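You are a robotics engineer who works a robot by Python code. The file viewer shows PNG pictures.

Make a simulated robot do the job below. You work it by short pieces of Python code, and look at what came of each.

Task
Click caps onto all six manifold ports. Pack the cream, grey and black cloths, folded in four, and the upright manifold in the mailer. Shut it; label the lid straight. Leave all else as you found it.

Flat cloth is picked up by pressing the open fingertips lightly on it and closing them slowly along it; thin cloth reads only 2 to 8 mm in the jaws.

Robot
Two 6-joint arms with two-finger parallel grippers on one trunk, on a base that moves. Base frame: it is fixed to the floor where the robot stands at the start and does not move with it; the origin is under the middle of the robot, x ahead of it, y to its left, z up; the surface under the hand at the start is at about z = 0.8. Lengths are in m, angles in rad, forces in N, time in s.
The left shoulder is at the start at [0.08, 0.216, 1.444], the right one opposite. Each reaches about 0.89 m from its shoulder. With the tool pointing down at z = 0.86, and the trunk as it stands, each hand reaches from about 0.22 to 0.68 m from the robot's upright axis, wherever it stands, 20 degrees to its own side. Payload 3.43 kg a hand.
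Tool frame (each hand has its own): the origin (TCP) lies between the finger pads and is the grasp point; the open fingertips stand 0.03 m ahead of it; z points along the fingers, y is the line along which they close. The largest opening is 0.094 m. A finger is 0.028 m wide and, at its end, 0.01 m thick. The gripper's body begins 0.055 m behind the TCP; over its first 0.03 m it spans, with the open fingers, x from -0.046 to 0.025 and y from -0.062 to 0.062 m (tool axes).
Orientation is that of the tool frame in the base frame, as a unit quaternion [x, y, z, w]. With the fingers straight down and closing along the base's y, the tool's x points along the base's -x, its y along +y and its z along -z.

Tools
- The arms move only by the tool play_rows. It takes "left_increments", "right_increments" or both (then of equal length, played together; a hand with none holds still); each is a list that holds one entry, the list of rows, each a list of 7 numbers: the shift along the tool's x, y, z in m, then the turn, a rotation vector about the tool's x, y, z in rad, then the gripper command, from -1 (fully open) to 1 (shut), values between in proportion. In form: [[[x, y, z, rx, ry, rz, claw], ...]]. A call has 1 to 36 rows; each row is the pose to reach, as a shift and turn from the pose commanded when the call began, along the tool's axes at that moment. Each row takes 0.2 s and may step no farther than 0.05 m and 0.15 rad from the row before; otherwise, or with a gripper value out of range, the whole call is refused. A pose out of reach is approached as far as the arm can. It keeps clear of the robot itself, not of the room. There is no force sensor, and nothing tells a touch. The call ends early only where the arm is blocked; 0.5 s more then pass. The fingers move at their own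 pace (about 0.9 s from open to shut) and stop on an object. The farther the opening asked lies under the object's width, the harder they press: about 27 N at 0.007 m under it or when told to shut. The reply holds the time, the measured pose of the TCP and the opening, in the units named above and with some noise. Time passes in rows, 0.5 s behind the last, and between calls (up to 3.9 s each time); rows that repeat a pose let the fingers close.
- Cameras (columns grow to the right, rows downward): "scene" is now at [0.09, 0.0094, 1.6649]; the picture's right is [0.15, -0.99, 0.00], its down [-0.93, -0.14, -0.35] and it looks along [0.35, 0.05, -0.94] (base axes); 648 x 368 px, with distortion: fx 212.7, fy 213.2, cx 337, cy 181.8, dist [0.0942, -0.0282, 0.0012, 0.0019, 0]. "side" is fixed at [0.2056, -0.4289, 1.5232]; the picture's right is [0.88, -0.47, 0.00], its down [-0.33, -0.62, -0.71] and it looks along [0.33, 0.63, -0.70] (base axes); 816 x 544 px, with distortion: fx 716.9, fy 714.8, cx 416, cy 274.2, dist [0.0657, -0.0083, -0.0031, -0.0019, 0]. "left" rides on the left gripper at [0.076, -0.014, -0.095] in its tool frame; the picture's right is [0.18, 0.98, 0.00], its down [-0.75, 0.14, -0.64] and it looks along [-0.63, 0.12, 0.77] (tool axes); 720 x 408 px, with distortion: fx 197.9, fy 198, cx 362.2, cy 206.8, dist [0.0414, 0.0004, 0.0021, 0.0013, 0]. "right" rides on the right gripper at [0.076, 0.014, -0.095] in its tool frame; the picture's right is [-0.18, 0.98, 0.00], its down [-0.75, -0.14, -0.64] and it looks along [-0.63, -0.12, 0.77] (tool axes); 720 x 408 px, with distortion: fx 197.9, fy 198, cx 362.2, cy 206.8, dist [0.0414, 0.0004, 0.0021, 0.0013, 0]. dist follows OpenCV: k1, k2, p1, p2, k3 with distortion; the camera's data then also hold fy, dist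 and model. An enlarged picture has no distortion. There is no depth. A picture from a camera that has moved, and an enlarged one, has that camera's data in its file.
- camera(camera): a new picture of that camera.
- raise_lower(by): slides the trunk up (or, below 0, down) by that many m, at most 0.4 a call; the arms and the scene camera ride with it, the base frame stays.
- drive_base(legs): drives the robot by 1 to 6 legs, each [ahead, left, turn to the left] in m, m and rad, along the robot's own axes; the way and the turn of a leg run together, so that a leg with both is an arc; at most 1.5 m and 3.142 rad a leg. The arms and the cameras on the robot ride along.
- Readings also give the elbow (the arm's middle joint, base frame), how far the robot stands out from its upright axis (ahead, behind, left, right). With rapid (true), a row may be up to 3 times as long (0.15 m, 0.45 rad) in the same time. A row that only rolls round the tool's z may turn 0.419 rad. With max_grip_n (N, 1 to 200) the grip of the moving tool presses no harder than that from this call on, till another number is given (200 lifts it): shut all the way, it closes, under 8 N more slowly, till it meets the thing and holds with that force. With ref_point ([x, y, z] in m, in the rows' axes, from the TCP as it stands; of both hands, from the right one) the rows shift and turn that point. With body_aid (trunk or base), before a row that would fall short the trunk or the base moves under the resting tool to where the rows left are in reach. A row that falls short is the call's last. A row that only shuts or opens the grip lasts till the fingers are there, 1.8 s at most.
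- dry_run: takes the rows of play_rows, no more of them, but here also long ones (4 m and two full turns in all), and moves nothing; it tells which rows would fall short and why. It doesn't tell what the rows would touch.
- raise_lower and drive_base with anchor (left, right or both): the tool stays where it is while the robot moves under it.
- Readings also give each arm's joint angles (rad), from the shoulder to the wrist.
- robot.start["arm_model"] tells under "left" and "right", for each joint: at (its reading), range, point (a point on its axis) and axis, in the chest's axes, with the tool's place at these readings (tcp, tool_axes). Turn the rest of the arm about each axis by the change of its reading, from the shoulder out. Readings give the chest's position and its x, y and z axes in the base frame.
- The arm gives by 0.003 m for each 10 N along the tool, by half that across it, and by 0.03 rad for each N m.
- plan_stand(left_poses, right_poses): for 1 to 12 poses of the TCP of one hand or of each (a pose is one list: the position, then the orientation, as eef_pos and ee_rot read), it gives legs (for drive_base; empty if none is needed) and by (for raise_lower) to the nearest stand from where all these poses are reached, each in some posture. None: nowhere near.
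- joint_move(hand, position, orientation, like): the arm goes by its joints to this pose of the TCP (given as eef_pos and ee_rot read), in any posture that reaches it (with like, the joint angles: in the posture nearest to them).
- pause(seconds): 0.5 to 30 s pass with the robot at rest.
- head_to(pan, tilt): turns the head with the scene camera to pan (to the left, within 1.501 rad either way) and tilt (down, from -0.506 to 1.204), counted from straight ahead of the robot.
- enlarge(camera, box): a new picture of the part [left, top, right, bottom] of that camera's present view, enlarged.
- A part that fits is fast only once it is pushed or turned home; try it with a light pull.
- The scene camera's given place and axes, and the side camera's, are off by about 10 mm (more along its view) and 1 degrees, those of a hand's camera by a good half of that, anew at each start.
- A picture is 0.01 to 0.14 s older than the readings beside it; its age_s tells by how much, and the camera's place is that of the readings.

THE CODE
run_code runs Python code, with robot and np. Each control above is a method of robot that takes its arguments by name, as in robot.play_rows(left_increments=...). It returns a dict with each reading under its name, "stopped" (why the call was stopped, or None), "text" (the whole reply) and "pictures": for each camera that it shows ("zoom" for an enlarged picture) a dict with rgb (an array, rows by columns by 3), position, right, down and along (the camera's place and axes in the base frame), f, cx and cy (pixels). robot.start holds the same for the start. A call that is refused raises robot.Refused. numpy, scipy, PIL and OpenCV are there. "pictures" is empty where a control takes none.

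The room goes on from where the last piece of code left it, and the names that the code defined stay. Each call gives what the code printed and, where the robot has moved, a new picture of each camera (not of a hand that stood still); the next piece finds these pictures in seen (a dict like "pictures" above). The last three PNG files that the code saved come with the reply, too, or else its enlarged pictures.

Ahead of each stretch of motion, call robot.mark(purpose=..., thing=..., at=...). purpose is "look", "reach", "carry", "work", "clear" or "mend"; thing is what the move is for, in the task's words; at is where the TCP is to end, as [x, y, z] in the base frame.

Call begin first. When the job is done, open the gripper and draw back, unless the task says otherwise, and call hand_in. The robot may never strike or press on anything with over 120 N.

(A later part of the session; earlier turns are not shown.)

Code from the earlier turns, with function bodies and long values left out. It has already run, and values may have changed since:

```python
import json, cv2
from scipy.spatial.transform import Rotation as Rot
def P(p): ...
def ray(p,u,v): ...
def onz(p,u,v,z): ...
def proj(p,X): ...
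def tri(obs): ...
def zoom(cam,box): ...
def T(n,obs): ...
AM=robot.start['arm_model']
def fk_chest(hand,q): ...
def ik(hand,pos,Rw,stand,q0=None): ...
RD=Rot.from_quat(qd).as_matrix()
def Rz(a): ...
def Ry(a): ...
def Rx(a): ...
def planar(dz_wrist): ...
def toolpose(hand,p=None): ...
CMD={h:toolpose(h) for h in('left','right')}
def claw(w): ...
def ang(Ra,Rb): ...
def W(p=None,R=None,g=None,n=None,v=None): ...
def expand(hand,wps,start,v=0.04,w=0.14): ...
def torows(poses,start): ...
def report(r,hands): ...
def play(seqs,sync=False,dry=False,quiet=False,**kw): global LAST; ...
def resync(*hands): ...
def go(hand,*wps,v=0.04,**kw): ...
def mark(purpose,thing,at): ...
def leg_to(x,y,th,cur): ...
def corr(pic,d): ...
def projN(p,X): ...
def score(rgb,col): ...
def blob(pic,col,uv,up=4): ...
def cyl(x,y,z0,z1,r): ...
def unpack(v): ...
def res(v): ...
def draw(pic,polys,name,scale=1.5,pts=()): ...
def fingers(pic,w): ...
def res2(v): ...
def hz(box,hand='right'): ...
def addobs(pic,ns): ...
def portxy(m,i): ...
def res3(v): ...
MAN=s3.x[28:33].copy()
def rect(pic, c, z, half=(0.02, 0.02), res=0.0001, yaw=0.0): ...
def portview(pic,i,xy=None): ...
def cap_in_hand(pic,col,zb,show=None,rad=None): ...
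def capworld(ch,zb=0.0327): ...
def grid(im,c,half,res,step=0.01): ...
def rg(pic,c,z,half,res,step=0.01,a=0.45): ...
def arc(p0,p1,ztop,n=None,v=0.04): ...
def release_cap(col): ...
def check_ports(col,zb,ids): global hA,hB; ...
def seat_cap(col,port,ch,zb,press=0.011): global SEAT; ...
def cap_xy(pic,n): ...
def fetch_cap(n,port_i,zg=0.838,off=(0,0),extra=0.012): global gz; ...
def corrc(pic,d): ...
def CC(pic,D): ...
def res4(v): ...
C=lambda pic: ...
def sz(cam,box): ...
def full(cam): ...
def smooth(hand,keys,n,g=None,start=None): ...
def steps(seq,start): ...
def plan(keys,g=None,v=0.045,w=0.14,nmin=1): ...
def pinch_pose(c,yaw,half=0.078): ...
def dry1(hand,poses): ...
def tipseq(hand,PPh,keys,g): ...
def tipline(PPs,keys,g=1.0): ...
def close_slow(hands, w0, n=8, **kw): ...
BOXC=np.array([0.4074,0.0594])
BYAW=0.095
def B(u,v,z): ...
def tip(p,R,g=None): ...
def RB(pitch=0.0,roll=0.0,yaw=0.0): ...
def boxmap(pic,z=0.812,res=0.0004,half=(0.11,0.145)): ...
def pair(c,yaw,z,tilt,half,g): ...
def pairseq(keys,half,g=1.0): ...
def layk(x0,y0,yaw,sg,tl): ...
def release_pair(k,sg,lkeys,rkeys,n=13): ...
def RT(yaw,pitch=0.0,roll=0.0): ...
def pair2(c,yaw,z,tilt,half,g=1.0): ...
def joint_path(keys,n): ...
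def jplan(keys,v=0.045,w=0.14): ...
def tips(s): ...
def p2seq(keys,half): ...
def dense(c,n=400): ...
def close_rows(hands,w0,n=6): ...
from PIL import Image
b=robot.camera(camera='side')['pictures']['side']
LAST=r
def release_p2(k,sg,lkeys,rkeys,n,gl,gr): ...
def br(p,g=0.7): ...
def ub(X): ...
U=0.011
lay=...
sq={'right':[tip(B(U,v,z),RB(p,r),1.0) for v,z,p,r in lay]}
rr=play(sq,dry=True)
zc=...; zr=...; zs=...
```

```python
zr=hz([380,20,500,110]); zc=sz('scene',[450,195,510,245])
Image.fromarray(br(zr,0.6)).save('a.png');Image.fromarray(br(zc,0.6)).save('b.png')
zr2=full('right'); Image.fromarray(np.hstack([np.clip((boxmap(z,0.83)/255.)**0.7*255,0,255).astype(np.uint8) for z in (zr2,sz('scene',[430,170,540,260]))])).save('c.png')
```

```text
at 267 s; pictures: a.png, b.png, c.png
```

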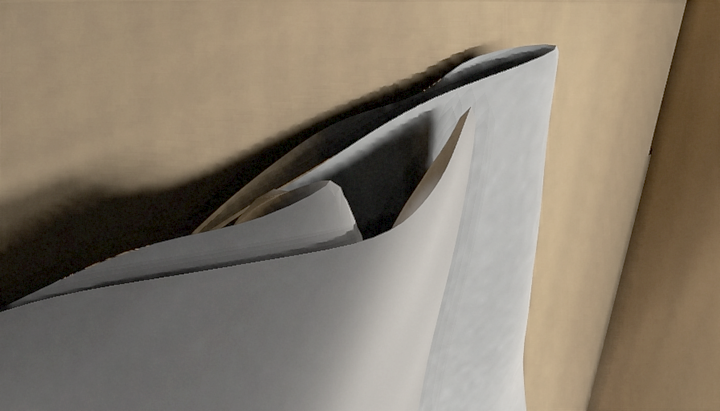

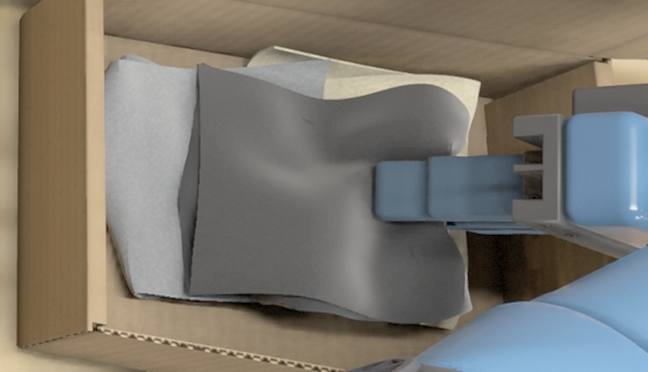

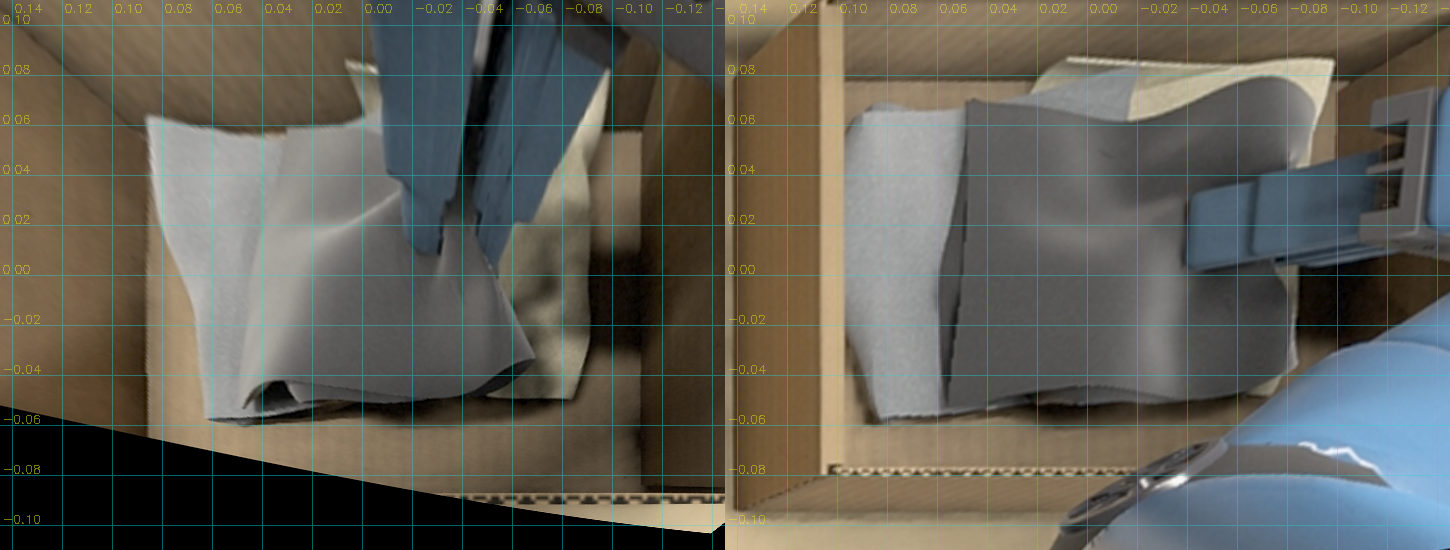

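```python
rel=[(-0.045,0.843,0.10,0.40,0.0),(-0.050,0.842,0.10,0.40,0.016),(-0.054,0.842,0.10,0.40,0.024),(-0.064,0.846,0.10,0.38,0.024),(-0.075,0.856,0.10,0.33,0.024),(-0.082,0.875,0.11,0.25,0.024),(-0.086,0.90,0.13,0.15,0.03),(-0.09,0.925,0.16,0.05,0.04),(-0.10,0.945,0.19,-0.03,0.05),(-0.115,0.955,0.2,-0.08,0.06)]
us=[U,U,U,U,U,U,0.005,-0.005,-0.02,-0.03]
sq={'right':[tip(B(u,v,z),RB(p,r),claw(w)) for u,(v,z,p,r,w) in zip(us,rel)]}
print(steps(sq['right'],CMD['right']))
rr=play(sq,dry=True)
if 'every row is in reach' in rr['text']:
    mark('clear','black cloth',sq['right'][-1][0]); play(sq)
    zs=sz('side',[280,240,520,480]); zr=full('right'); zc=sz('scene',[430,170,540,260])
```

```text
(np.float64(0.02744177583152509), 0.10439947252608771)
dry 10 every row is in reach
right at [ 0.3819 -0.0562  0.9836] err mm [-0.4 -0.1 -0.7] rot err [ 0.0006  0.0022 -0.0044] w 0.0596 q [1.101, 0.192, 0.0, 1.773, 0.143, -1.801, -1.054]
t 269.6 stopped None chest [0.0161, 0.51, 1.4445] base [0.0132, 0.5128, 0.107]
at 270 s; pictures: scene, right, side, 629_zoom.png, 631_zoom.png
```

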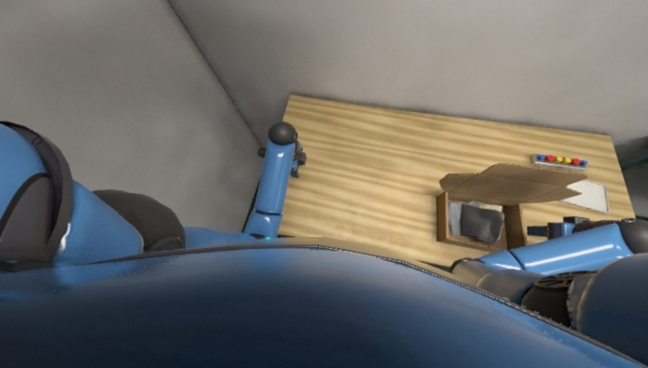

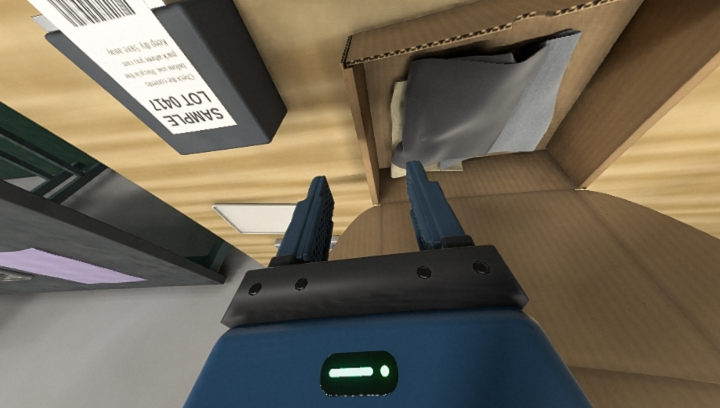

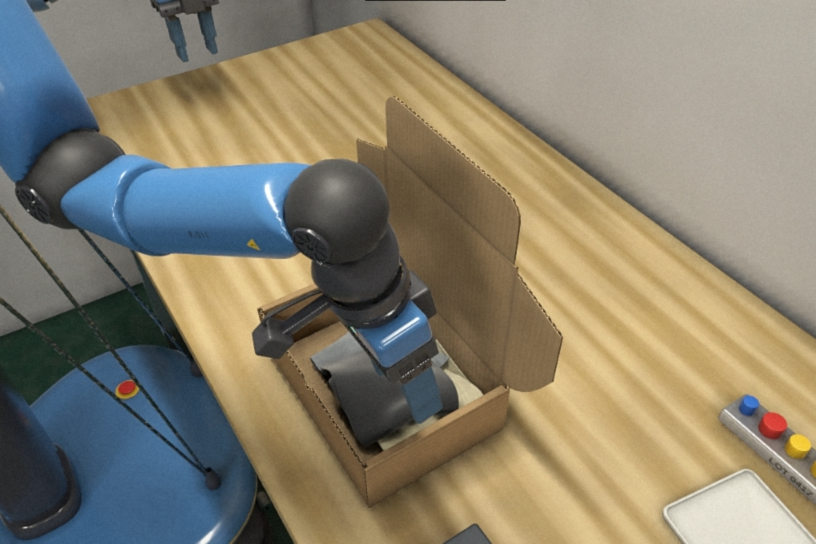

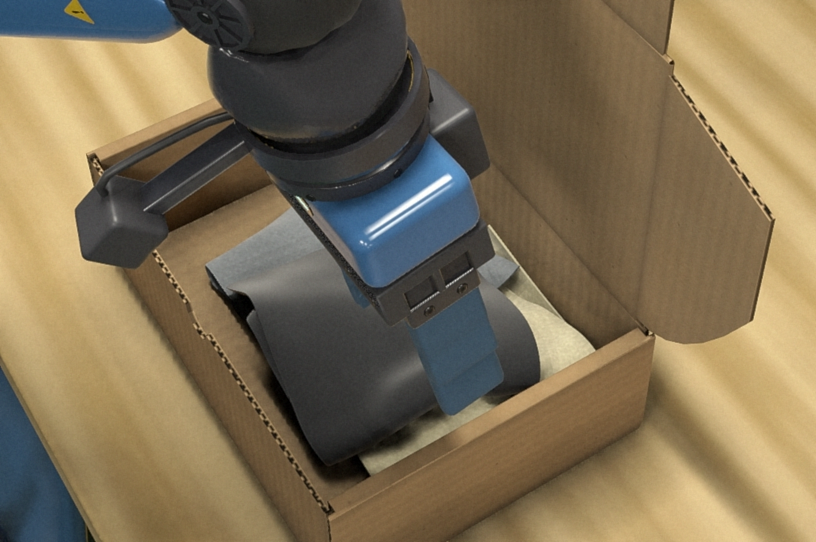

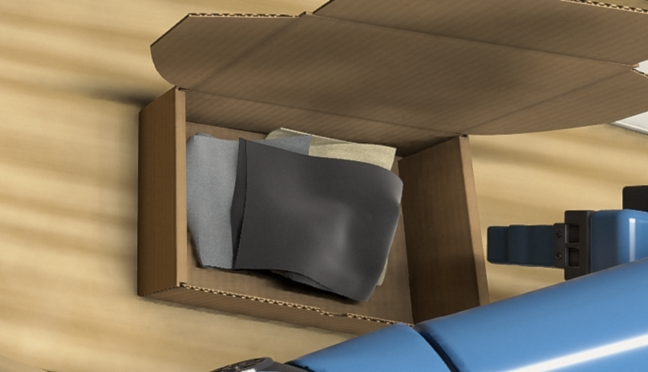

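```python
lab_r2=hz([0,0,300,170]); stk_r=hz([380,10,600,190]); stk_c=sz('scene',[450,195,510,245])
Image.fromarray(br(lab_r2,0.9)).save('a.png');Image.fromarray(br(stk_r,0.7)).save('b.png');Image.fromarray(br(stk_c,0.7)).save('c.png')
```

```text
at 270 s; pictures: a.png, b.png, c.png
```

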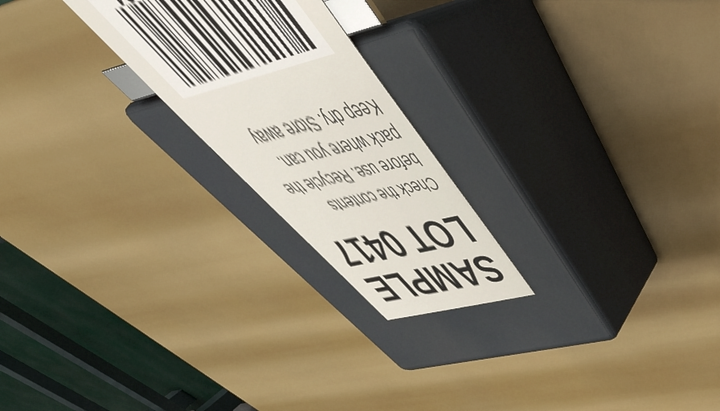

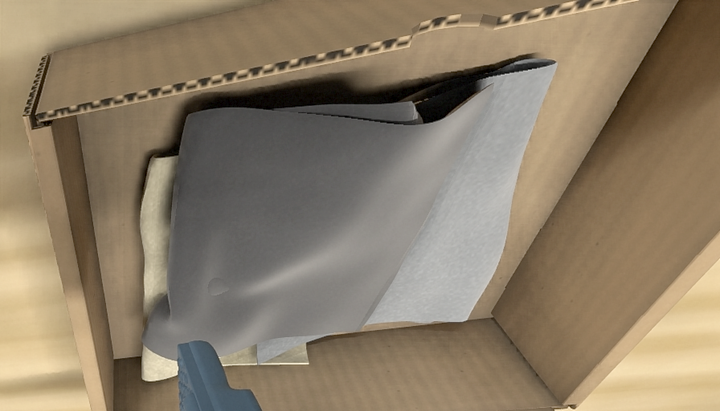

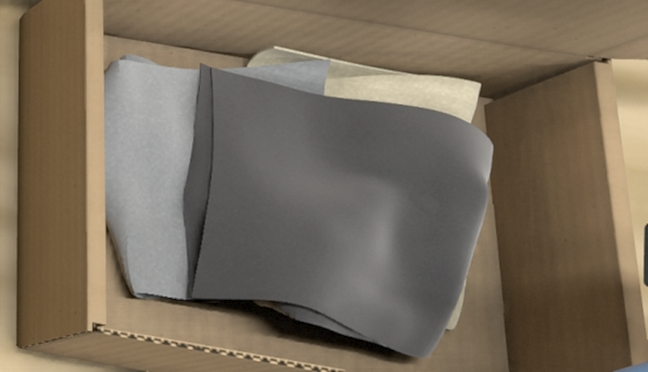

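```python
MC=np.array([0.766,-0.2537])
leg=leg_to(0.046,-0.12,0.65,LAST['robot x, y, heading']); print(leg)
mark('reach','manifold',(*MC,0.836))
r=robot.drive_base(legs=[leg]); LAST=r; print(r['text']); resync('left','right')
```

```text
[-0.20587829216246012, -0.6075676194215466, 0.543]
t: 274.6
left_eef_pos: [0.2444, 0.2873, 0.9402]
left_ee_rot: [0.452, 0.892, -0.002, -0.001]
left_gripper_width: 0.0403
left_joint angles: [-0.019, -0.056, 0.0, 1.948, 0.0, -1.895, -1.541]
left_elbow: [-0.013, 0.11, 1.081]
right_eef_pos: [0.6335, -0.4301, 0.9835]
right_ee_rot: [-0.303, 0.947, -0.008, 0.106]
right_gripper_width: 0.0596
right_joint angles: [1.1, 0.194, 0.0, 1.772, 0.143, -1.801, -1.054]
right_elbow: [0.318, -0.2989, 1.096]
trunk travel left (down, up): [-0.776, 0.064]
robot x, y, heading: [0.0292, -0.1227, 0.615]
stands out: [0.46, 0.39, 0.35, 0.64]
chest position: [0.0339, -0.1207, 1.4445]
chest axes: [[0.8133, 0.5818, -0.0006], [-0.5818, 0.8133, -0.0006], [0.0002, 0.0008, 1.0]]
head pan, tilt: [0.155, 1.211]
at 275 s; pictures: scene, right, left, side
```

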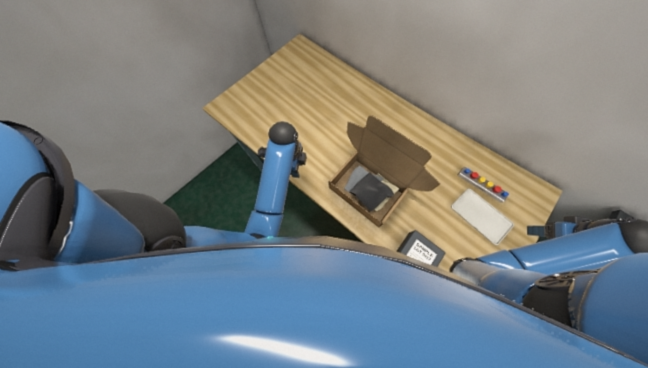

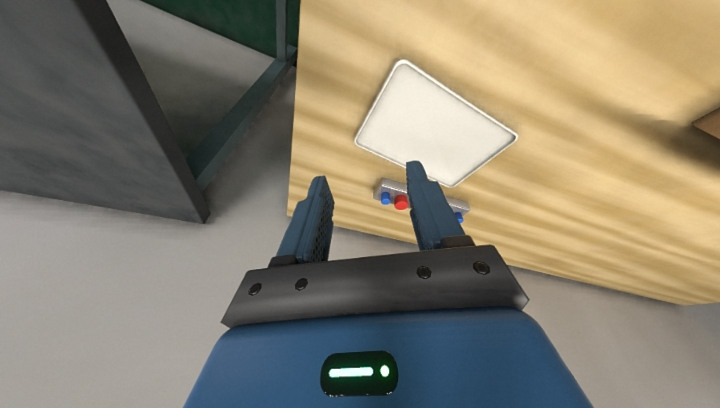

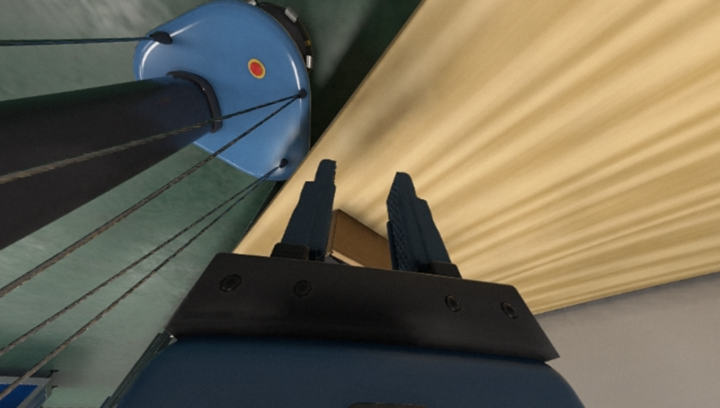

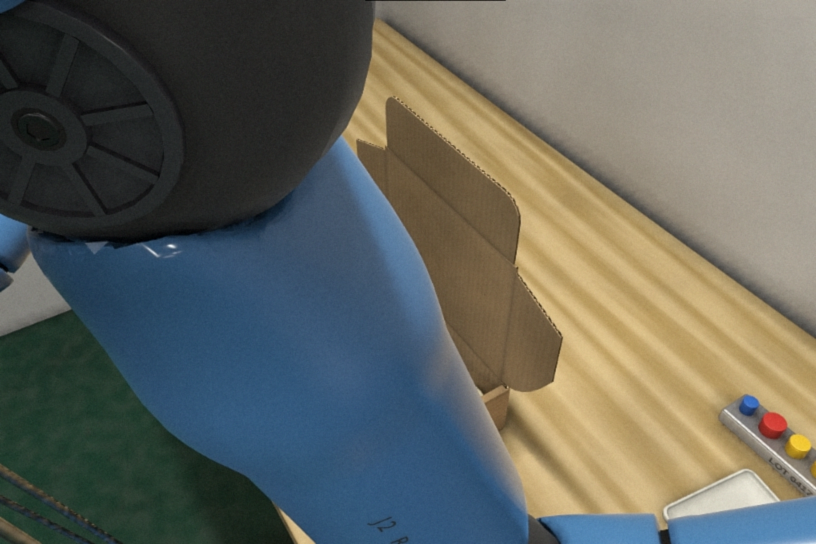

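```python
zc=sz('scene',[450,155,520,210]); zs=sz('side',[700,380,816,500])
ims=[rg(C(z),MC,0.8385,(0.04,0.12),0.00025,0.01,0.25) for z in (zc,zs)]
Image.fromarray(np.vstack(ims)).save('a.png')
print(MAN,[portxy(MAN,i) for i in range(6)])
RM=Rz(np.pi/2+0.10)@RD
sq=plan({'right':[((0.73,-0.32,0.93),Rz(1.3)@RD),((*MC,0.885),RM),((*MC,0.834),RM)]},g={'right':claw(0.06)})
rr=play(sq,dry=True)
```

```text
[ 0.7663 -0.2537  0.0997  0.0311  0.8353] [array([ 0.7555, -0.1454]), array([ 0.7586, -0.1763]), array([ 0.7617, -0.2073]), array([ 0.7648, -0.2382]), array([ 0.7679, -0.2692]), array([ 0.7709, -0.3001])]
dry 10 every row is in reach
at 275 s; pictures: scene, side, a.png
```

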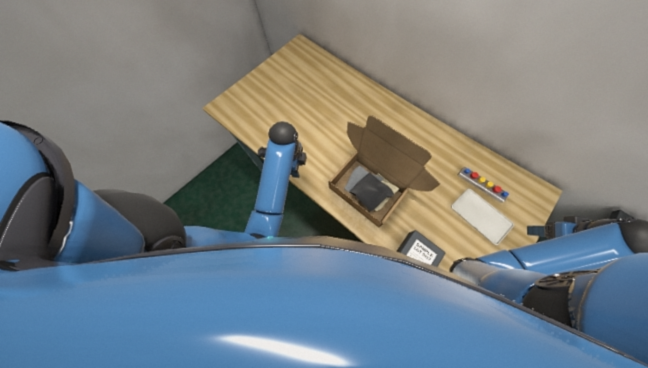

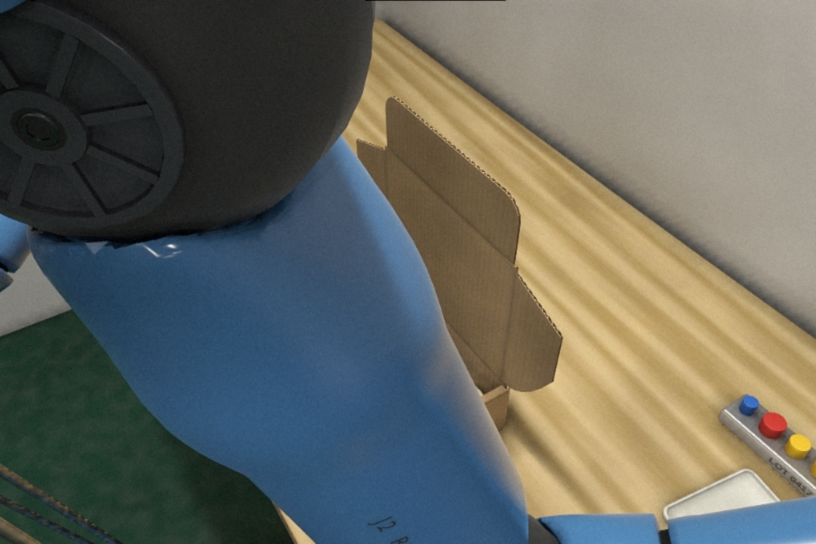

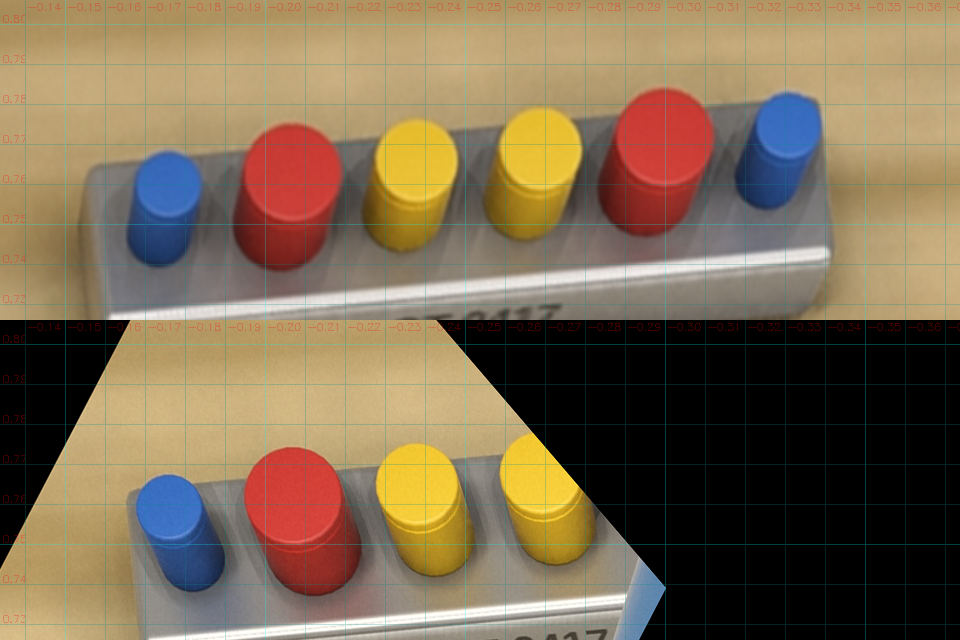

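```python
MC=np.array([0.766,-0.2535])
sq=plan({'right':[((0.73,-0.32,0.93),Rz(1.3)@RD),((*MC,0.885),RM),((*MC,0.834),RM)]},g={'right':claw(0.058)},v=0.035)
mark('reach','manifold',(*MC,0.834))
play(sq)
p,R=toolpose('right')
if np.linalg.norm(p-CMD['right'][0])<0.004:
    r=play({'right':[(CMD['right'][0],RM,1.0)]})
```

```text
right at [ 0.766  -0.2549  0.8342] err mm [ 0.  -1.4  0.2] rot err [-0.0013 -0.0021  0.0039] w 0.0727 q [0.628, 0.682, 0.0, 0.524, -0.002, -1.204, -1.681]
t 277.4 stopped None chest [0.0337, -0.1217, 1.4445] base [0.0292, -0.1227, 0.615]
right at [ 0.766  -0.2544  0.8339] err mm [ 0.  -0.9 -0.1] rot err [-0.0014 -0.0023  0.0034] w 0.0437 q [0.627, 0.684, 0.0, 0.518, -0.002, -1.201, -1.681]
t 278.5 stopped None chest [0.0336, -0.1217, 1.4445] base [0.0292, -0.1227, 0.615]
at 279 s; pictures: scene, right, side
```

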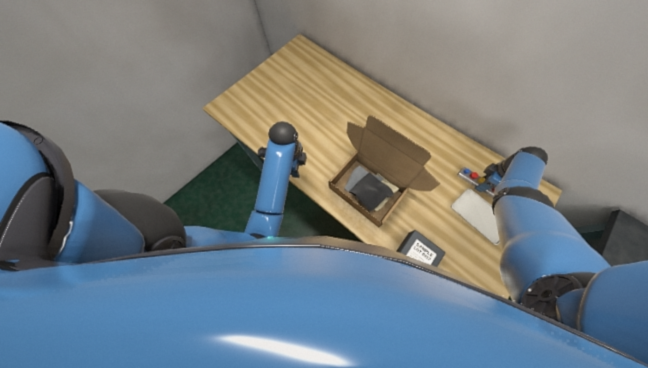

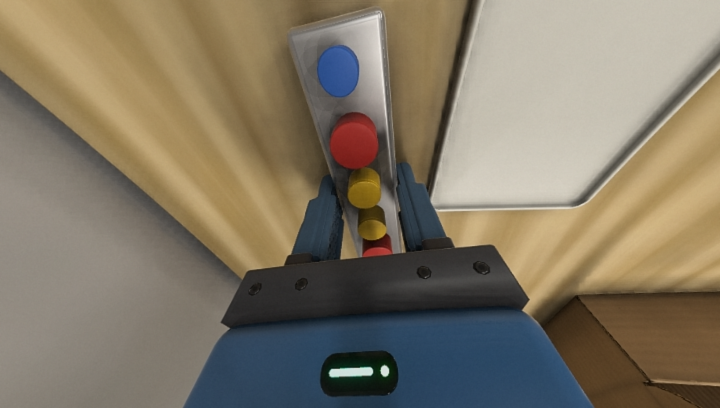

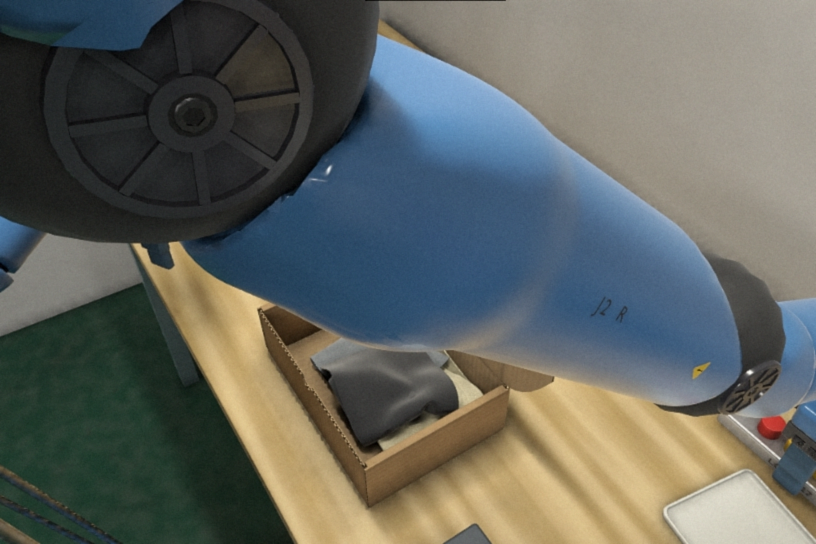

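```python
def planemap(pic,o,ex,ey,rx,ry,res=0.0005,step=0.02):
    a=np.arange(rx[0],rx[1],res); b_=np.arange(ry[1],ry[0],-res)
    Bq,A=np.meshgrid(b_,a,indexing='ij'); X=np.array(o)+A[...,None]*np.array(ex)+Bq[...,None]*np.array(ey)
    uv=projN(C(pic),X).astype(np.float32); im=cv2.remap(np.ascontiguousarray(pic['rgb']),uv[...,0],uv[...,1],cv2.INTER_CUBIC); g=im.copy()
    for t in np.arange(np.ceil(rx[0]/step)*step,rx[1],step):
        j=int(round((t-rx[0])/res)); cv2.line(g,(j,0),(j,g.shape[0]),(0,200,200),1); cv2.putText(g,'%.2f'%t,(j+1,12),0,0.35,(255,0,0),1)
    for t in np.arange(np.ceil(ry[0]/step)*step,ry[1],step):
        i=int(round((ry[1]-t)/res)); cv2.line(g,(0,i),(g.shape[1],i),(0,200,200),1); cv2.putText(g,'%.2f'%t,(1,i-2),0,0.35,(255,0,0),1)
    return cv2.addWeighted(g,0.35,im,0.65,0)
EU=np.r_[Rz(BYAW)[:2,0],0]; EV=np.r_[Rz(BYAW)[:2,1],0]; EZ=np.array([0,0,1.0])
b['hand']='side'; zc=sz('scene',[335,105,450,230])
ims=[planemap(z,B(0.087,0,0),-EV,EZ,(-0.21,0.21),(0.85,1.14)) for z in (b,zc)]
Image.fromarray(np.vstack(ims)).save('a.png'); Image.fromarray(zc['rgb']).save('b.png')
print(AM['right']['range'],AM['left']['range'])
```

```text
[[-1.8675, 1.8675], [-1.15192, 2.16421], [0.0, 0.0], [0.03491, 2.56563], [-2.86234, 2.86234], [-2.00713, 2.00713], [-3.00197, 3.00197]] [[-1.8675, 1.8675], [-1.15192, 2.16421], [0.0, 0.0], [0.03491, 2.56563], [-2.86234, 2.86234], [-2.00713, 2.00713], [-3.00197, 3.00197]]
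at 279 s; pictures: a.png, b.png
```

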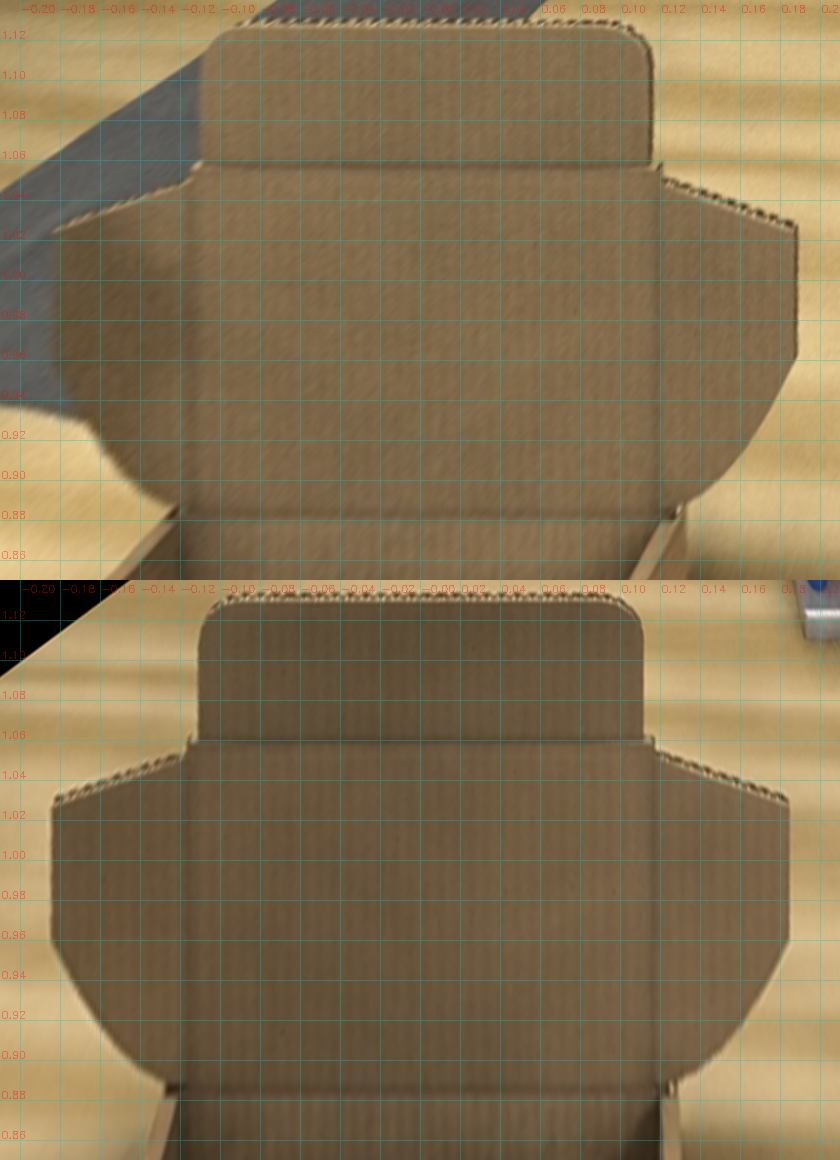

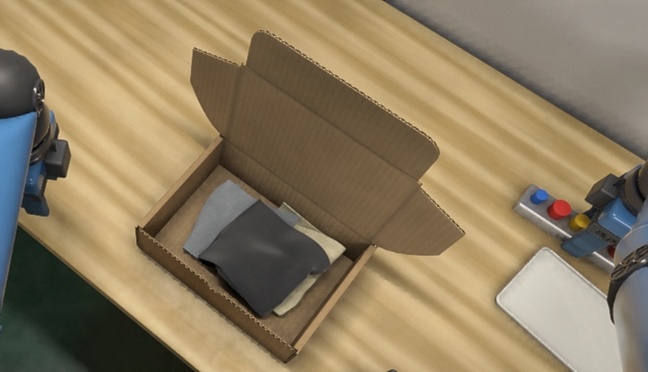

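```python
UH,ZH,VW,LL,FF=0.0895,0.879,0.1158,0.1745,0.070
def wingpose(sg,al,pitch,w=0.03,s=0.11,phi=0.0):
    Rl=Rot.from_rotvec(-phi*EV).as_matrix()
    d=sg*EV*np.cos(al)-EU*np.sin(al)
    p=B(UH,0,ZH)+Rl@(sg*VW*EV+s*EZ+w*d)
    return tip(p,Rl@RB(pitch,0,-sg*(np.pi/2-al)))
def flappose(th,hand,v=0.0,d=0.035,phi=0.0,cam=1):
    cr=B(UH-LL*np.sin(phi),v,ZH+LL*np.cos(phi)); e=-EU*np.sin(th)+EZ*np.cos(th)
    R=Rz(BYAW)@Ry(-th)@Rz(cam*np.pi/2)@RD
    return tip(cr+d*e,R)
def chk(hand,poses,stand,q0):
    out=[];q=q0
    for p in poses:
        q,e,pts=ik(hand,p[0],p[1],stand,q); out.append((q,e,pts))
    return out
Q0={'right':[0.1,0.2,0,1.6,0,-1.5,0],'left':[-0.1,0.2,0,1.6,0,-1.5,0]}
for back in (0.42,0.5,0.58):
  for cz in (1.444,1.505):
    st=(*B(-back,0,0)[:2],BYAW,cz)
    print('--',back,cz)
    for pitch in (0.8,1.1,1.4):
        o=chk('right',[wingpose(-1,a,pitch) for a in (1.5,1.0,0.5,0,1.5,2.1)],st,Q0['right'])
        print(' wing',pitch,[round(x[1],3) for x in o],np.round(o[3][0],2),np.round(o[5][0],2))
    o=chk('right',[flappose(t,'right',-0.05) for t in (0.9,0.6,0.3,1.2,1.6,2.0)],st,Q0['right']); print(' flap',[round(x[1],3) for x in o],np.round(o[1][0],2),np.round(o[5][0],2))
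    o=chk('right',[(B(0.01,0,z),Rz(np.pi/2+BYAW)@RD) for z in (0.95,0.86)],st,Q0['right']); print(' man',[round(x[1],3) for x in o])
```

```text
-- 0.42 1.444
 wing 0.8 [0.0, 0.0, 0.0, 0.0, 0.0, 0.0] [ 0.23  0.25  0.    1.6   0.84 -1.92 -1.52] [-0.66 -0.06  0.    1.97 -0.73 -1.55  1.06]
 wing 1.1 [0.0, 0.0, 0.0, 0.0, 0.0, 0.0] [ 0.31  0.27  0.    1.39  1.1  -1.89 -1.64] [-0.78 -0.12  0.    1.85 -1.06 -1.42  1.3 ]
 wing 1.4 [0.0, 0.0, 0.0, 0.0, 0.0, 0.0] [ 0.36  0.32  0.    1.1  -1.8   1.89  1.35] [-0.85 -0.12  0.    1.65 -1.41 -1.37  1.58]
 flap [0.0, 0.0, 0.016, 0.0, 0.0, 0.0] [-0.54  0.08  0.    2.24 -0.3  -1.78 -1.18] [-0.73 -0.21  0.    1.44 -2.36 -1.05  0.76]
 man [0.0, 0.0]
-- 0.42 1.505
 wing 0.8 [0.0, 0.0, 0.0, 0.0, 0.0, 0.0] [ 0.23  0.24  0.    1.42  0.8  -1.79 -1.67] [-0.66 -0.08  0.    1.81 -0.74 -1.41  1.19]
 wing 1.1 [0.0, 0.0, 0.0, 0.0, 0.0, 0.0] [ 0.31  0.29  0.    1.16  1.05 -1.79 -1.82] [-0.78 -0.11  0.    1.65 -1.09 -1.33  1.47]
 wing 1.4 [0.0, 0.0, 0.0, 0.0, 0.0, 0.0] [ 0.36  0.42  0.    0.73  1.26 -1.82 -2.05] [-0.85 -0.08  0.    1.4   1.69  1.35 -1.36]
 flap [0.0, 0.0, 0.0, 0.0, 0.0, 0.0] [-0.54 -0.01  0.    2.13 -0.29 -1.59 -1.12] [-0.73 -0.11  0.    1.12 -2.43 -1.21  0.92]
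 man [0.0, 0.0]
-- 0.5 1.444
 wing 0.8 [0.0, 0.0, 0.0, 0.0, 0.0, 0.0] [ 0.19  0.48  0.    1.25  0.81 -1.82 -1.59] [-0.53  0.12  0.    1.77 -0.68 -1.46  0.99]
 wing 1.1 [0.0, 0.0, 0.0, 0.0, 0.0, 0.0] [ 0.27  0.52  0.    1.    1.07 -1.78 -1.74] [-0.63  0.05  0.    1.67 -1.02 -1.28  1.24]
 wing 1.4 [0.0, 0.0, 0.0, 0.0, 0.0, 0.0] [ 0.31  0.67  0.    0.51 -1.85  1.78  1.12] [-0.69  0.04  0.    1.47 -1.41 -1.21  1.57]
 flap [0.0, 0.0, 0.0, 0.0, 0.0, 0.0] [-0.43  0.25  0.    2.01 -0.24 -1.7  -1.24] [-0.56 -0.04  0.    1.27 -2.5  -0.94  0.9 ]
 man [0.0, 0.0]
-- 0.5 1.505
 wing 0.8 [0.0, 0.0, 0.0, 0.0, 0.0, 0.0] [ 0.19  0.49  0.    1.04  0.79 -1.68 -1.73] [-0.53  0.1   0.    1.6  -0.71 -1.31  1.11]
 wing 1.1 [0.0, 0.0, 0.0, 0.0, 0.0, 0.0] [ 0.27  0.61  0.    0.64  1.04 -1.65 -1.97] [-0.63  0.06  0.    1.47 -1.08 -1.19  1.41]
 wing 1.4 [0.0, 0.0, 0.0, 0.022, 0.0, 0.0] [ 0.31  0.74  0.    0.22 -1.9   1.64  0.91] [-0.69  0.09  0.    1.22  1.65  1.18 -1.35]
 flap [0.0, 0.0, 0.0, 0.0, 0.0, 0.0] [-0.43  0.17  0.    1.91 -0.24 -1.52 -1.19] [-0.56  0.08  0.    0.9  -2.58 -1.15  1.06]
 man [0.0, 0.0]
-- 0.58 1.444
 wing 0.8 [0.0, 0.0, 0.0, 0.0, 0.0, 0.0] [ 0.17  0.8   0.    0.69  0.79 -1.63 -1.75] [-0.45  0.31  0.    1.51 -0.65 -1.35  0.97]
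 wing 1.1 [0.0, 0.0, 0.0, 0.011, 0.003, 0.0] [ 0.23  0.95  0.    0.22  1.05 -1.54 -2.04] [-0.52  0.24  0.    1.43  2.14  1.16 -1.92]
 wing 1.4 [0.0, 0.0, 0.0, 0.038, 0.0, 0.0] [ 0.27  0.87  0.    0.22 -1.87  1.59  1.04] [-0.57  0.23  0.    1.23 -1.43 -1.09  1.6 ]
 flap [0.0, 0.0, 0.0, 0.0, 0.0, 0.0] [-0.36  0.43  0.    1.74 -0.2  -1.59 -1.27] [-0.45  0.18  0.    1.01 -2.62 -0.92  1.04]
 man [0.0, 0.0]
-- 0.58 1.505
 wing 0.8 [0.0, 0.0, 0.0, 0.007, 0.141, 0.077] [ 0.16  0.93  0.    0.22  0.8  -1.37 -1.98] [-0.51  0.93  0.    0.03 -1.04 -1.06  1.74]
 wing 1.1 [0.0, 0.0, 0.0, 0.033, 0.0, 0.0] [ 0.23  0.87  0.    0.22  1.04 -1.42 -2.1 ] [-0.52  0.26  0.    1.2   2.05  1.06 -1.72]
 wing 1.4 [0.0, 0.0, 0.0, 0.064, 0.0, 0.0] [ 0.27  0.81  0.    0.22  1.26 -1.48 -2.16] [-0.57  0.31  0.    0.92  1.58  1.07 -1.27]
 flap [0.0, 0.0, 0.0, 0.0, 0.0, 0.0] [-0.36  0.36  0.    1.63 -0.2  -1.43 -1.24] [-0.45  0.41  0.    0.4  -2.71 -1.26  1.24]
 man [0.0, 0.019]
at 279 s; pictures: none, as the robot has not moved
```

```python
mark('carry','manifold',B(0.01,0,0.865))
sq=plan({'right':[((*MC,0.87),RM),((0.755,-0.25,0.915),RM),((0.735,-0.24,0.94),Rz(np.pi/2+0.25)@RD)]},v=0.025)
rr=play(sq,dry=True)
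if 'every row is in reach' in rr['text']:
    r=play(sq)
    if r['right_gripper_width']>0.04:
        leg=leg_to(*B(-0.48,0,0)[:2],BYAW,LAST['robot x, y, heading']); print(leg)
        r=robot.drive_base(legs=[leg]); LAST=r; print(r['text']); resync('left','right')
```

```text
dry 7 every row is in reach
right at [ 0.7353 -0.2405  0.9407] err mm [ 0.3 -0.5  0.7] rot err [ 0.0027 -0.0008 -0.0036] w 0.0437 q [0.602, 0.449, 0.0, 1.276, 0.003, -1.723, -1.798]
t 281.0 stopped None chest [0.0347, -0.1219, 1.4445] base [0.0293, -0.1227, 0.615]
[-0.046569761970486026, 0.16456804989535215, -0.52]
t: 283.0
left_eef_pos: [0.3217, 0.2603, 0.9404]
left_ee_rot: [0.667, 0.745, -0.001, -0.002]
left_gripper_width: 0.0403
left_joint angles: [-0.019, -0.056, 0.0, 1.948, 0.0, -1.895, -1.541]
left_elbow: [0.009, 0.236, 1.081]
right_eef_pos: [0.4841, -0.44, 0.9386]
right_ee_rot: [-0.604, 0.797, 0.001, 0.001]
right_gripper_width: 0.0437
right_joint angles: [0.602, 0.445, 0.0, 1.278, 0.003, -1.723, -1.798]
right_elbow: [0.202, -0.285, 1.134]
trunk travel left (down, up): [-0.776, 0.064]
robot x, y, heading: [-0.0644, 0.0148, 0.098]
stands out: [0.56, 0.38, 0.34, 0.6]
chest position: [-0.0633, 0.0099, 1.4445]
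chest axes: [[0.995, 0.1002, -0.0014], [-0.1002, 0.995, 0.0019], [0.0016, -0.0017, 1.0]]
head pan, tilt: [0.155, 1.211]
at 283 s; pictures: scene, right, left, side
```

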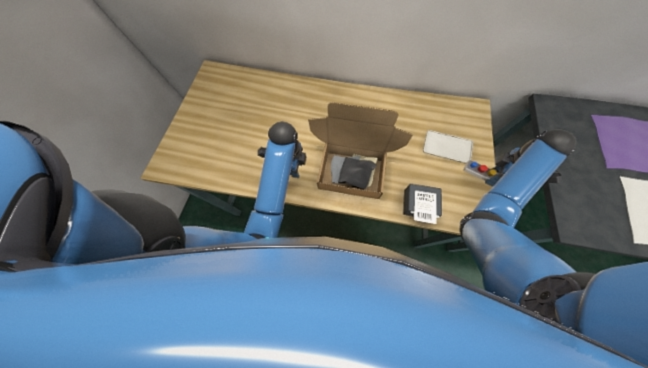

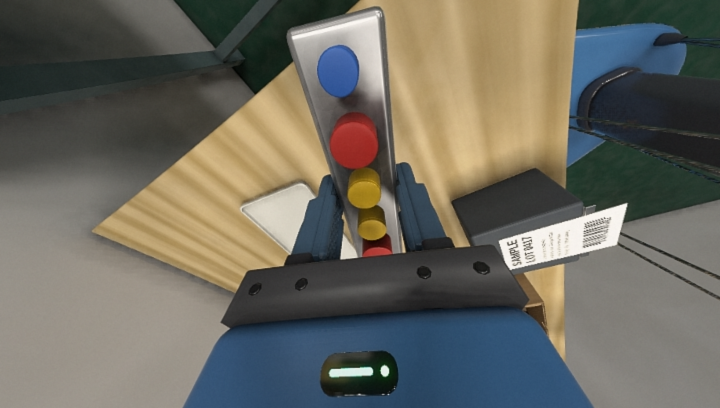

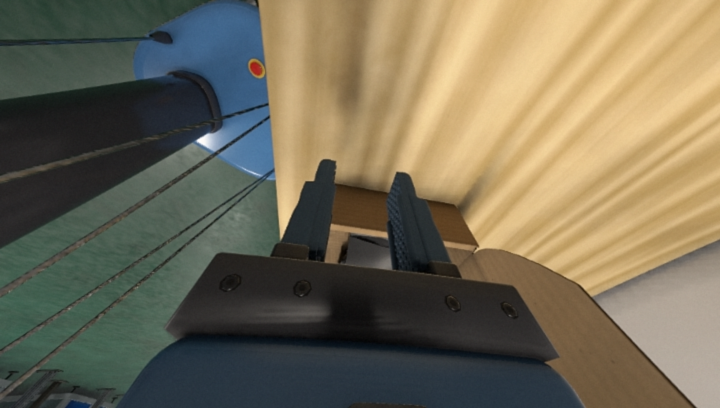

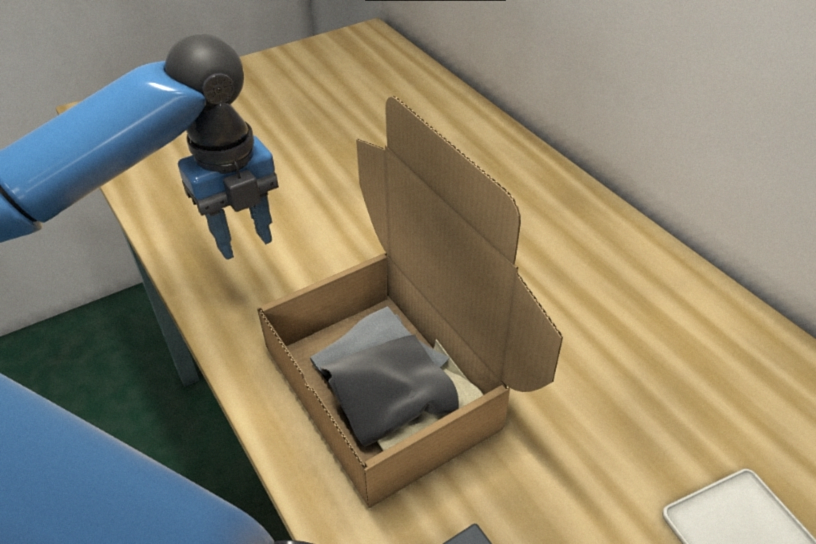

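```python
lab_r3=hz([440,160,640,290]); lab_c3=sz('scene',[390,175,460,230]); stk_s=sz('side',[290,300,500,470])
Image.fromarray(lab_r3['rgb']).save('a.png');Image.fromarray(lab_c3['rgb']).save('b.png');Image.fromarray(br(stk_s,0.7)).save('c.png')
```

```text
at 283 s; pictures: a.png, b.png, c.png
```

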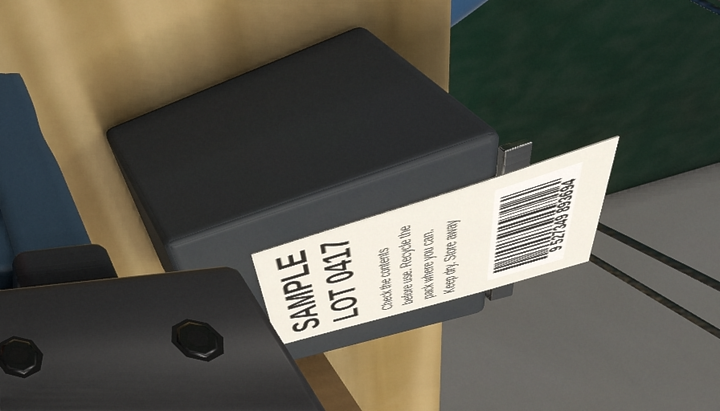

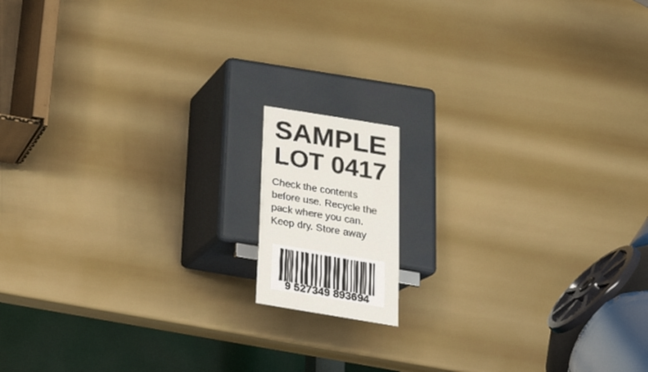

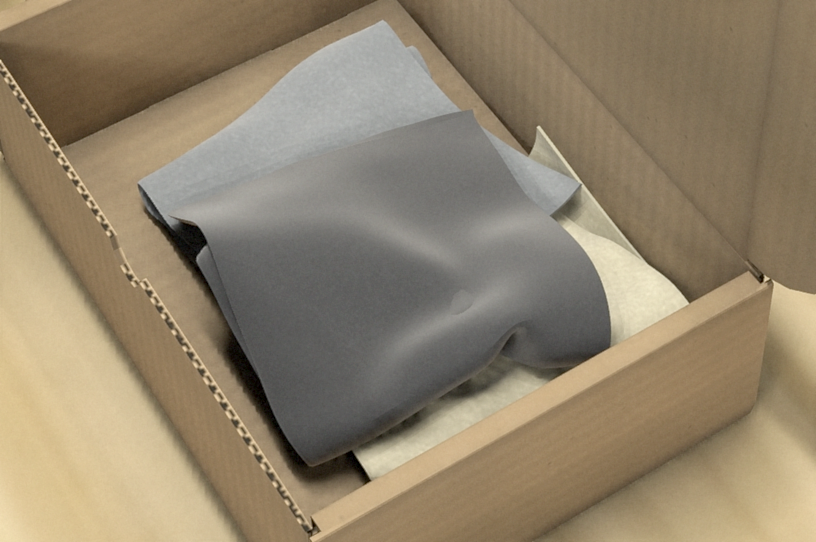

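```python
LB={}
for n,obs in dict(TL=[(C(lab_c3),263.5,106),(C(lab_r2),534,295)],TR=[(C(lab_c3),399.5,127),(C(lab_r2),388,320),(C(lab_r3),251,253)],BR=[(C(lab_c3),398,326.5),(C(lab_r3),619,136)],BL=[(C(lab_c3),256,303),(C(lab_r3),588,261)],
  barR=[(C(lab_c3),419.5,286),(C(lab_r3),531,142),(C(lab_r2),102,71)]).items():
    X,e=tri(obs); LB[n]=X; print(n,X,ub(X),np.round(e,4))
print(np.linalg.norm(LB['TL']-LB['TR']),np.linalg.norm(LB['BL']-LB['BR']),np.linalg.norm(LB['TL']-LB['BL']),np.linalg.norm(LB['TR']-LB['BR']))
for n,obs in dict(spot=[(C(stk_s),461,301),(C(stk_r),216,287)],NL=[(C(stk_s),172,217),(C(stk_r),493,84)],FL=[(C(stk_s),472,110),(C(stk_r),358,331)],NR=[(C(stk_s),309,466),(C(stk_r),190,113)]).items():
    X,e=tri(obs); print(n,ub(X),np.round(e,4))
```

```text
TL [ 0.3761 -0.195   0.8762] [-0.0553 -0.2503  0.8762] [0.0002 0.0002]
TR [ 0.3841 -0.2713  0.8749] [-0.0545 -0.327   0.8749] [0.0002 0.0004 0.0006]
BR [ 0.2709 -0.2828  0.8745] [-0.1684 -0.3277  0.8745] [0.0001 0.0001]
BL [ 0.2633 -0.2073  0.8744] [-0.1688 -0.2518  0.8744] [0.0001 0.0001]
barR [ 0.2961 -0.2918  0.8741] [-0.1442 -0.3391  0.8741] [0.0002 0.0001 0.0002]
0.07680045933597707 0.07587278248911908 0.11349376561056866 0.11383236567904274
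spot [ 0.0116 -0.056   0.8427] [0.0005 0.0005]
NL [-0.0468  0.0619  0.8056] [0. 0.]
FL [0.0771 0.0384 0.8133] [0. 0.]
NR [-0.0595 -0.067   0.8117] [0.0004 0.0004]
at 283 s; pictures: none, as the robot has not moved
```

```python
RMB=Rz(np.pi/2+BYAW)@RD
UM=0.011
sq=plan({'right':[(B(0.0,-0.30,0.95),RMB),(B(0.0,-0.10,0.95),RMB),(B(0.009,-0.012,0.935),RMB),(B(UM,0,0.905),RMB),(B(UM,0,0.885),RMB)]},v=0.04)
sq['right']+=[(B(UM,0,z),RMB,1.0) for z in (0.878,0.872,0.868)]
rr=play(sq,dry=True)
if 'every row is in reach' in rr['text']:
    mark('carry','manifold',B(UM,0,0.865)); r=play(sq)
    zs=sz('side',[270,270,520,490]); zc=sz('scene',[305,135,400,205])
```

```text
dry 20 every row is in reach
right at [0.4172 0.0614 0.868 ] err mm [-1.2  0.9 -0. ] rot err [-0.0017 -0.0015  0.0026] w 0.0437 q [-0.49, 0.293, 0.0, 1.281, -0.002, -1.574, -1.077]
t 288.2 stopped None chest [-0.0649, 0.0125, 1.4445] base [-0.0646, 0.015, 0.098]
at 288 s; pictures: scene, right, side, 664_zoom.png, 665_zoom.png
```

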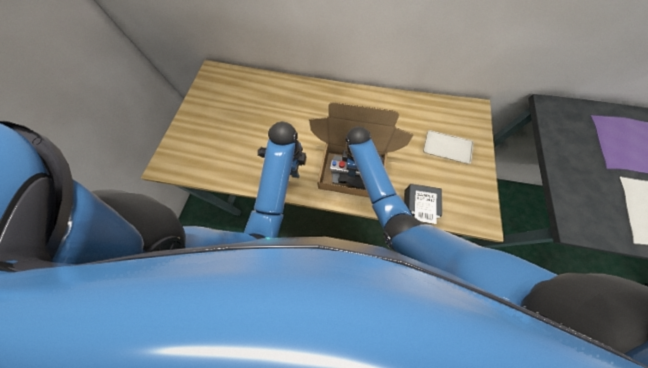

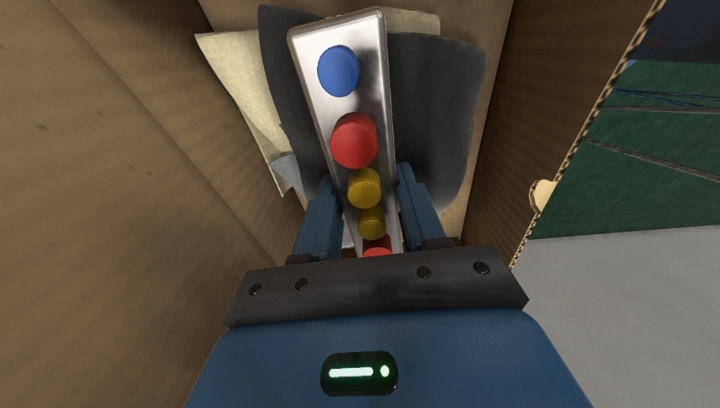

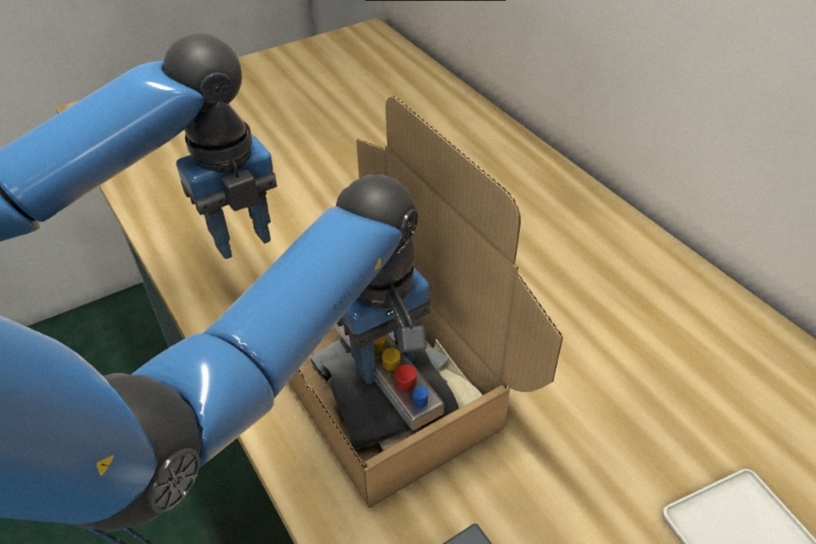

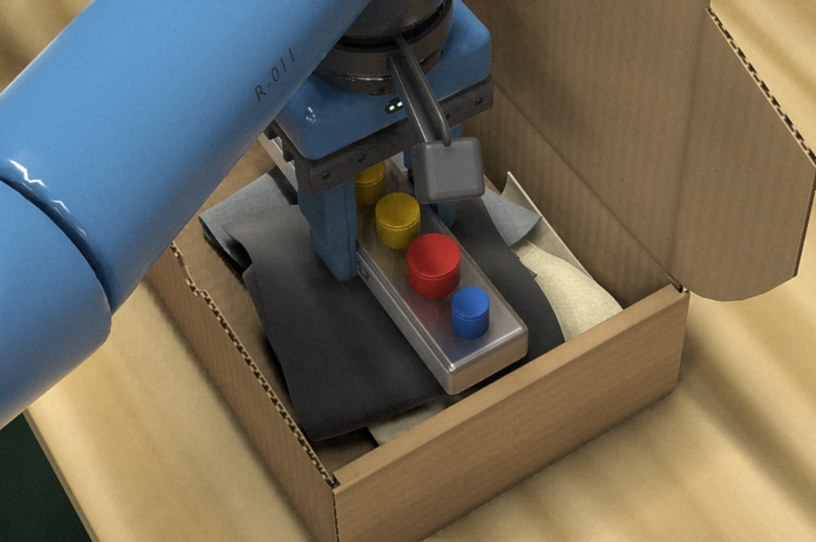

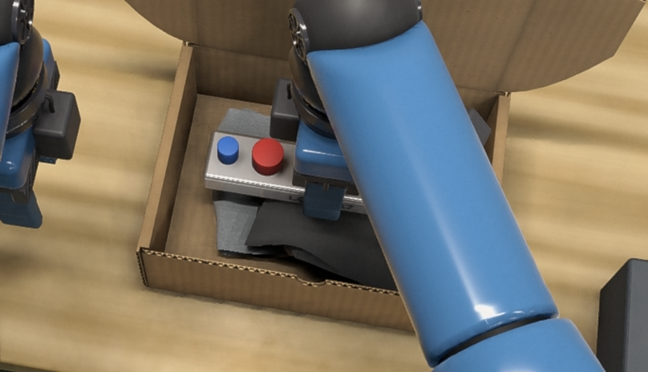

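```python
r=play({'right':[(B(UM,0,z),RMB,1.0) for z in (0.8645,0.861)]})
```

```text
right at [0.4172 0.0613 0.8616] err mm [-1.2  0.9  0.6] rot err [-0.0019 -0.0009  0.0028] w 0.0437 q [-0.49, 0.297, 0.0, 1.257, -0.002, -1.553, -1.077]
t 289.0 stopped None chest [-0.065, 0.0125, 1.4445] base [-0.0646, 0.015, 0.098]
at 289 s; pictures: scene, right, side
```

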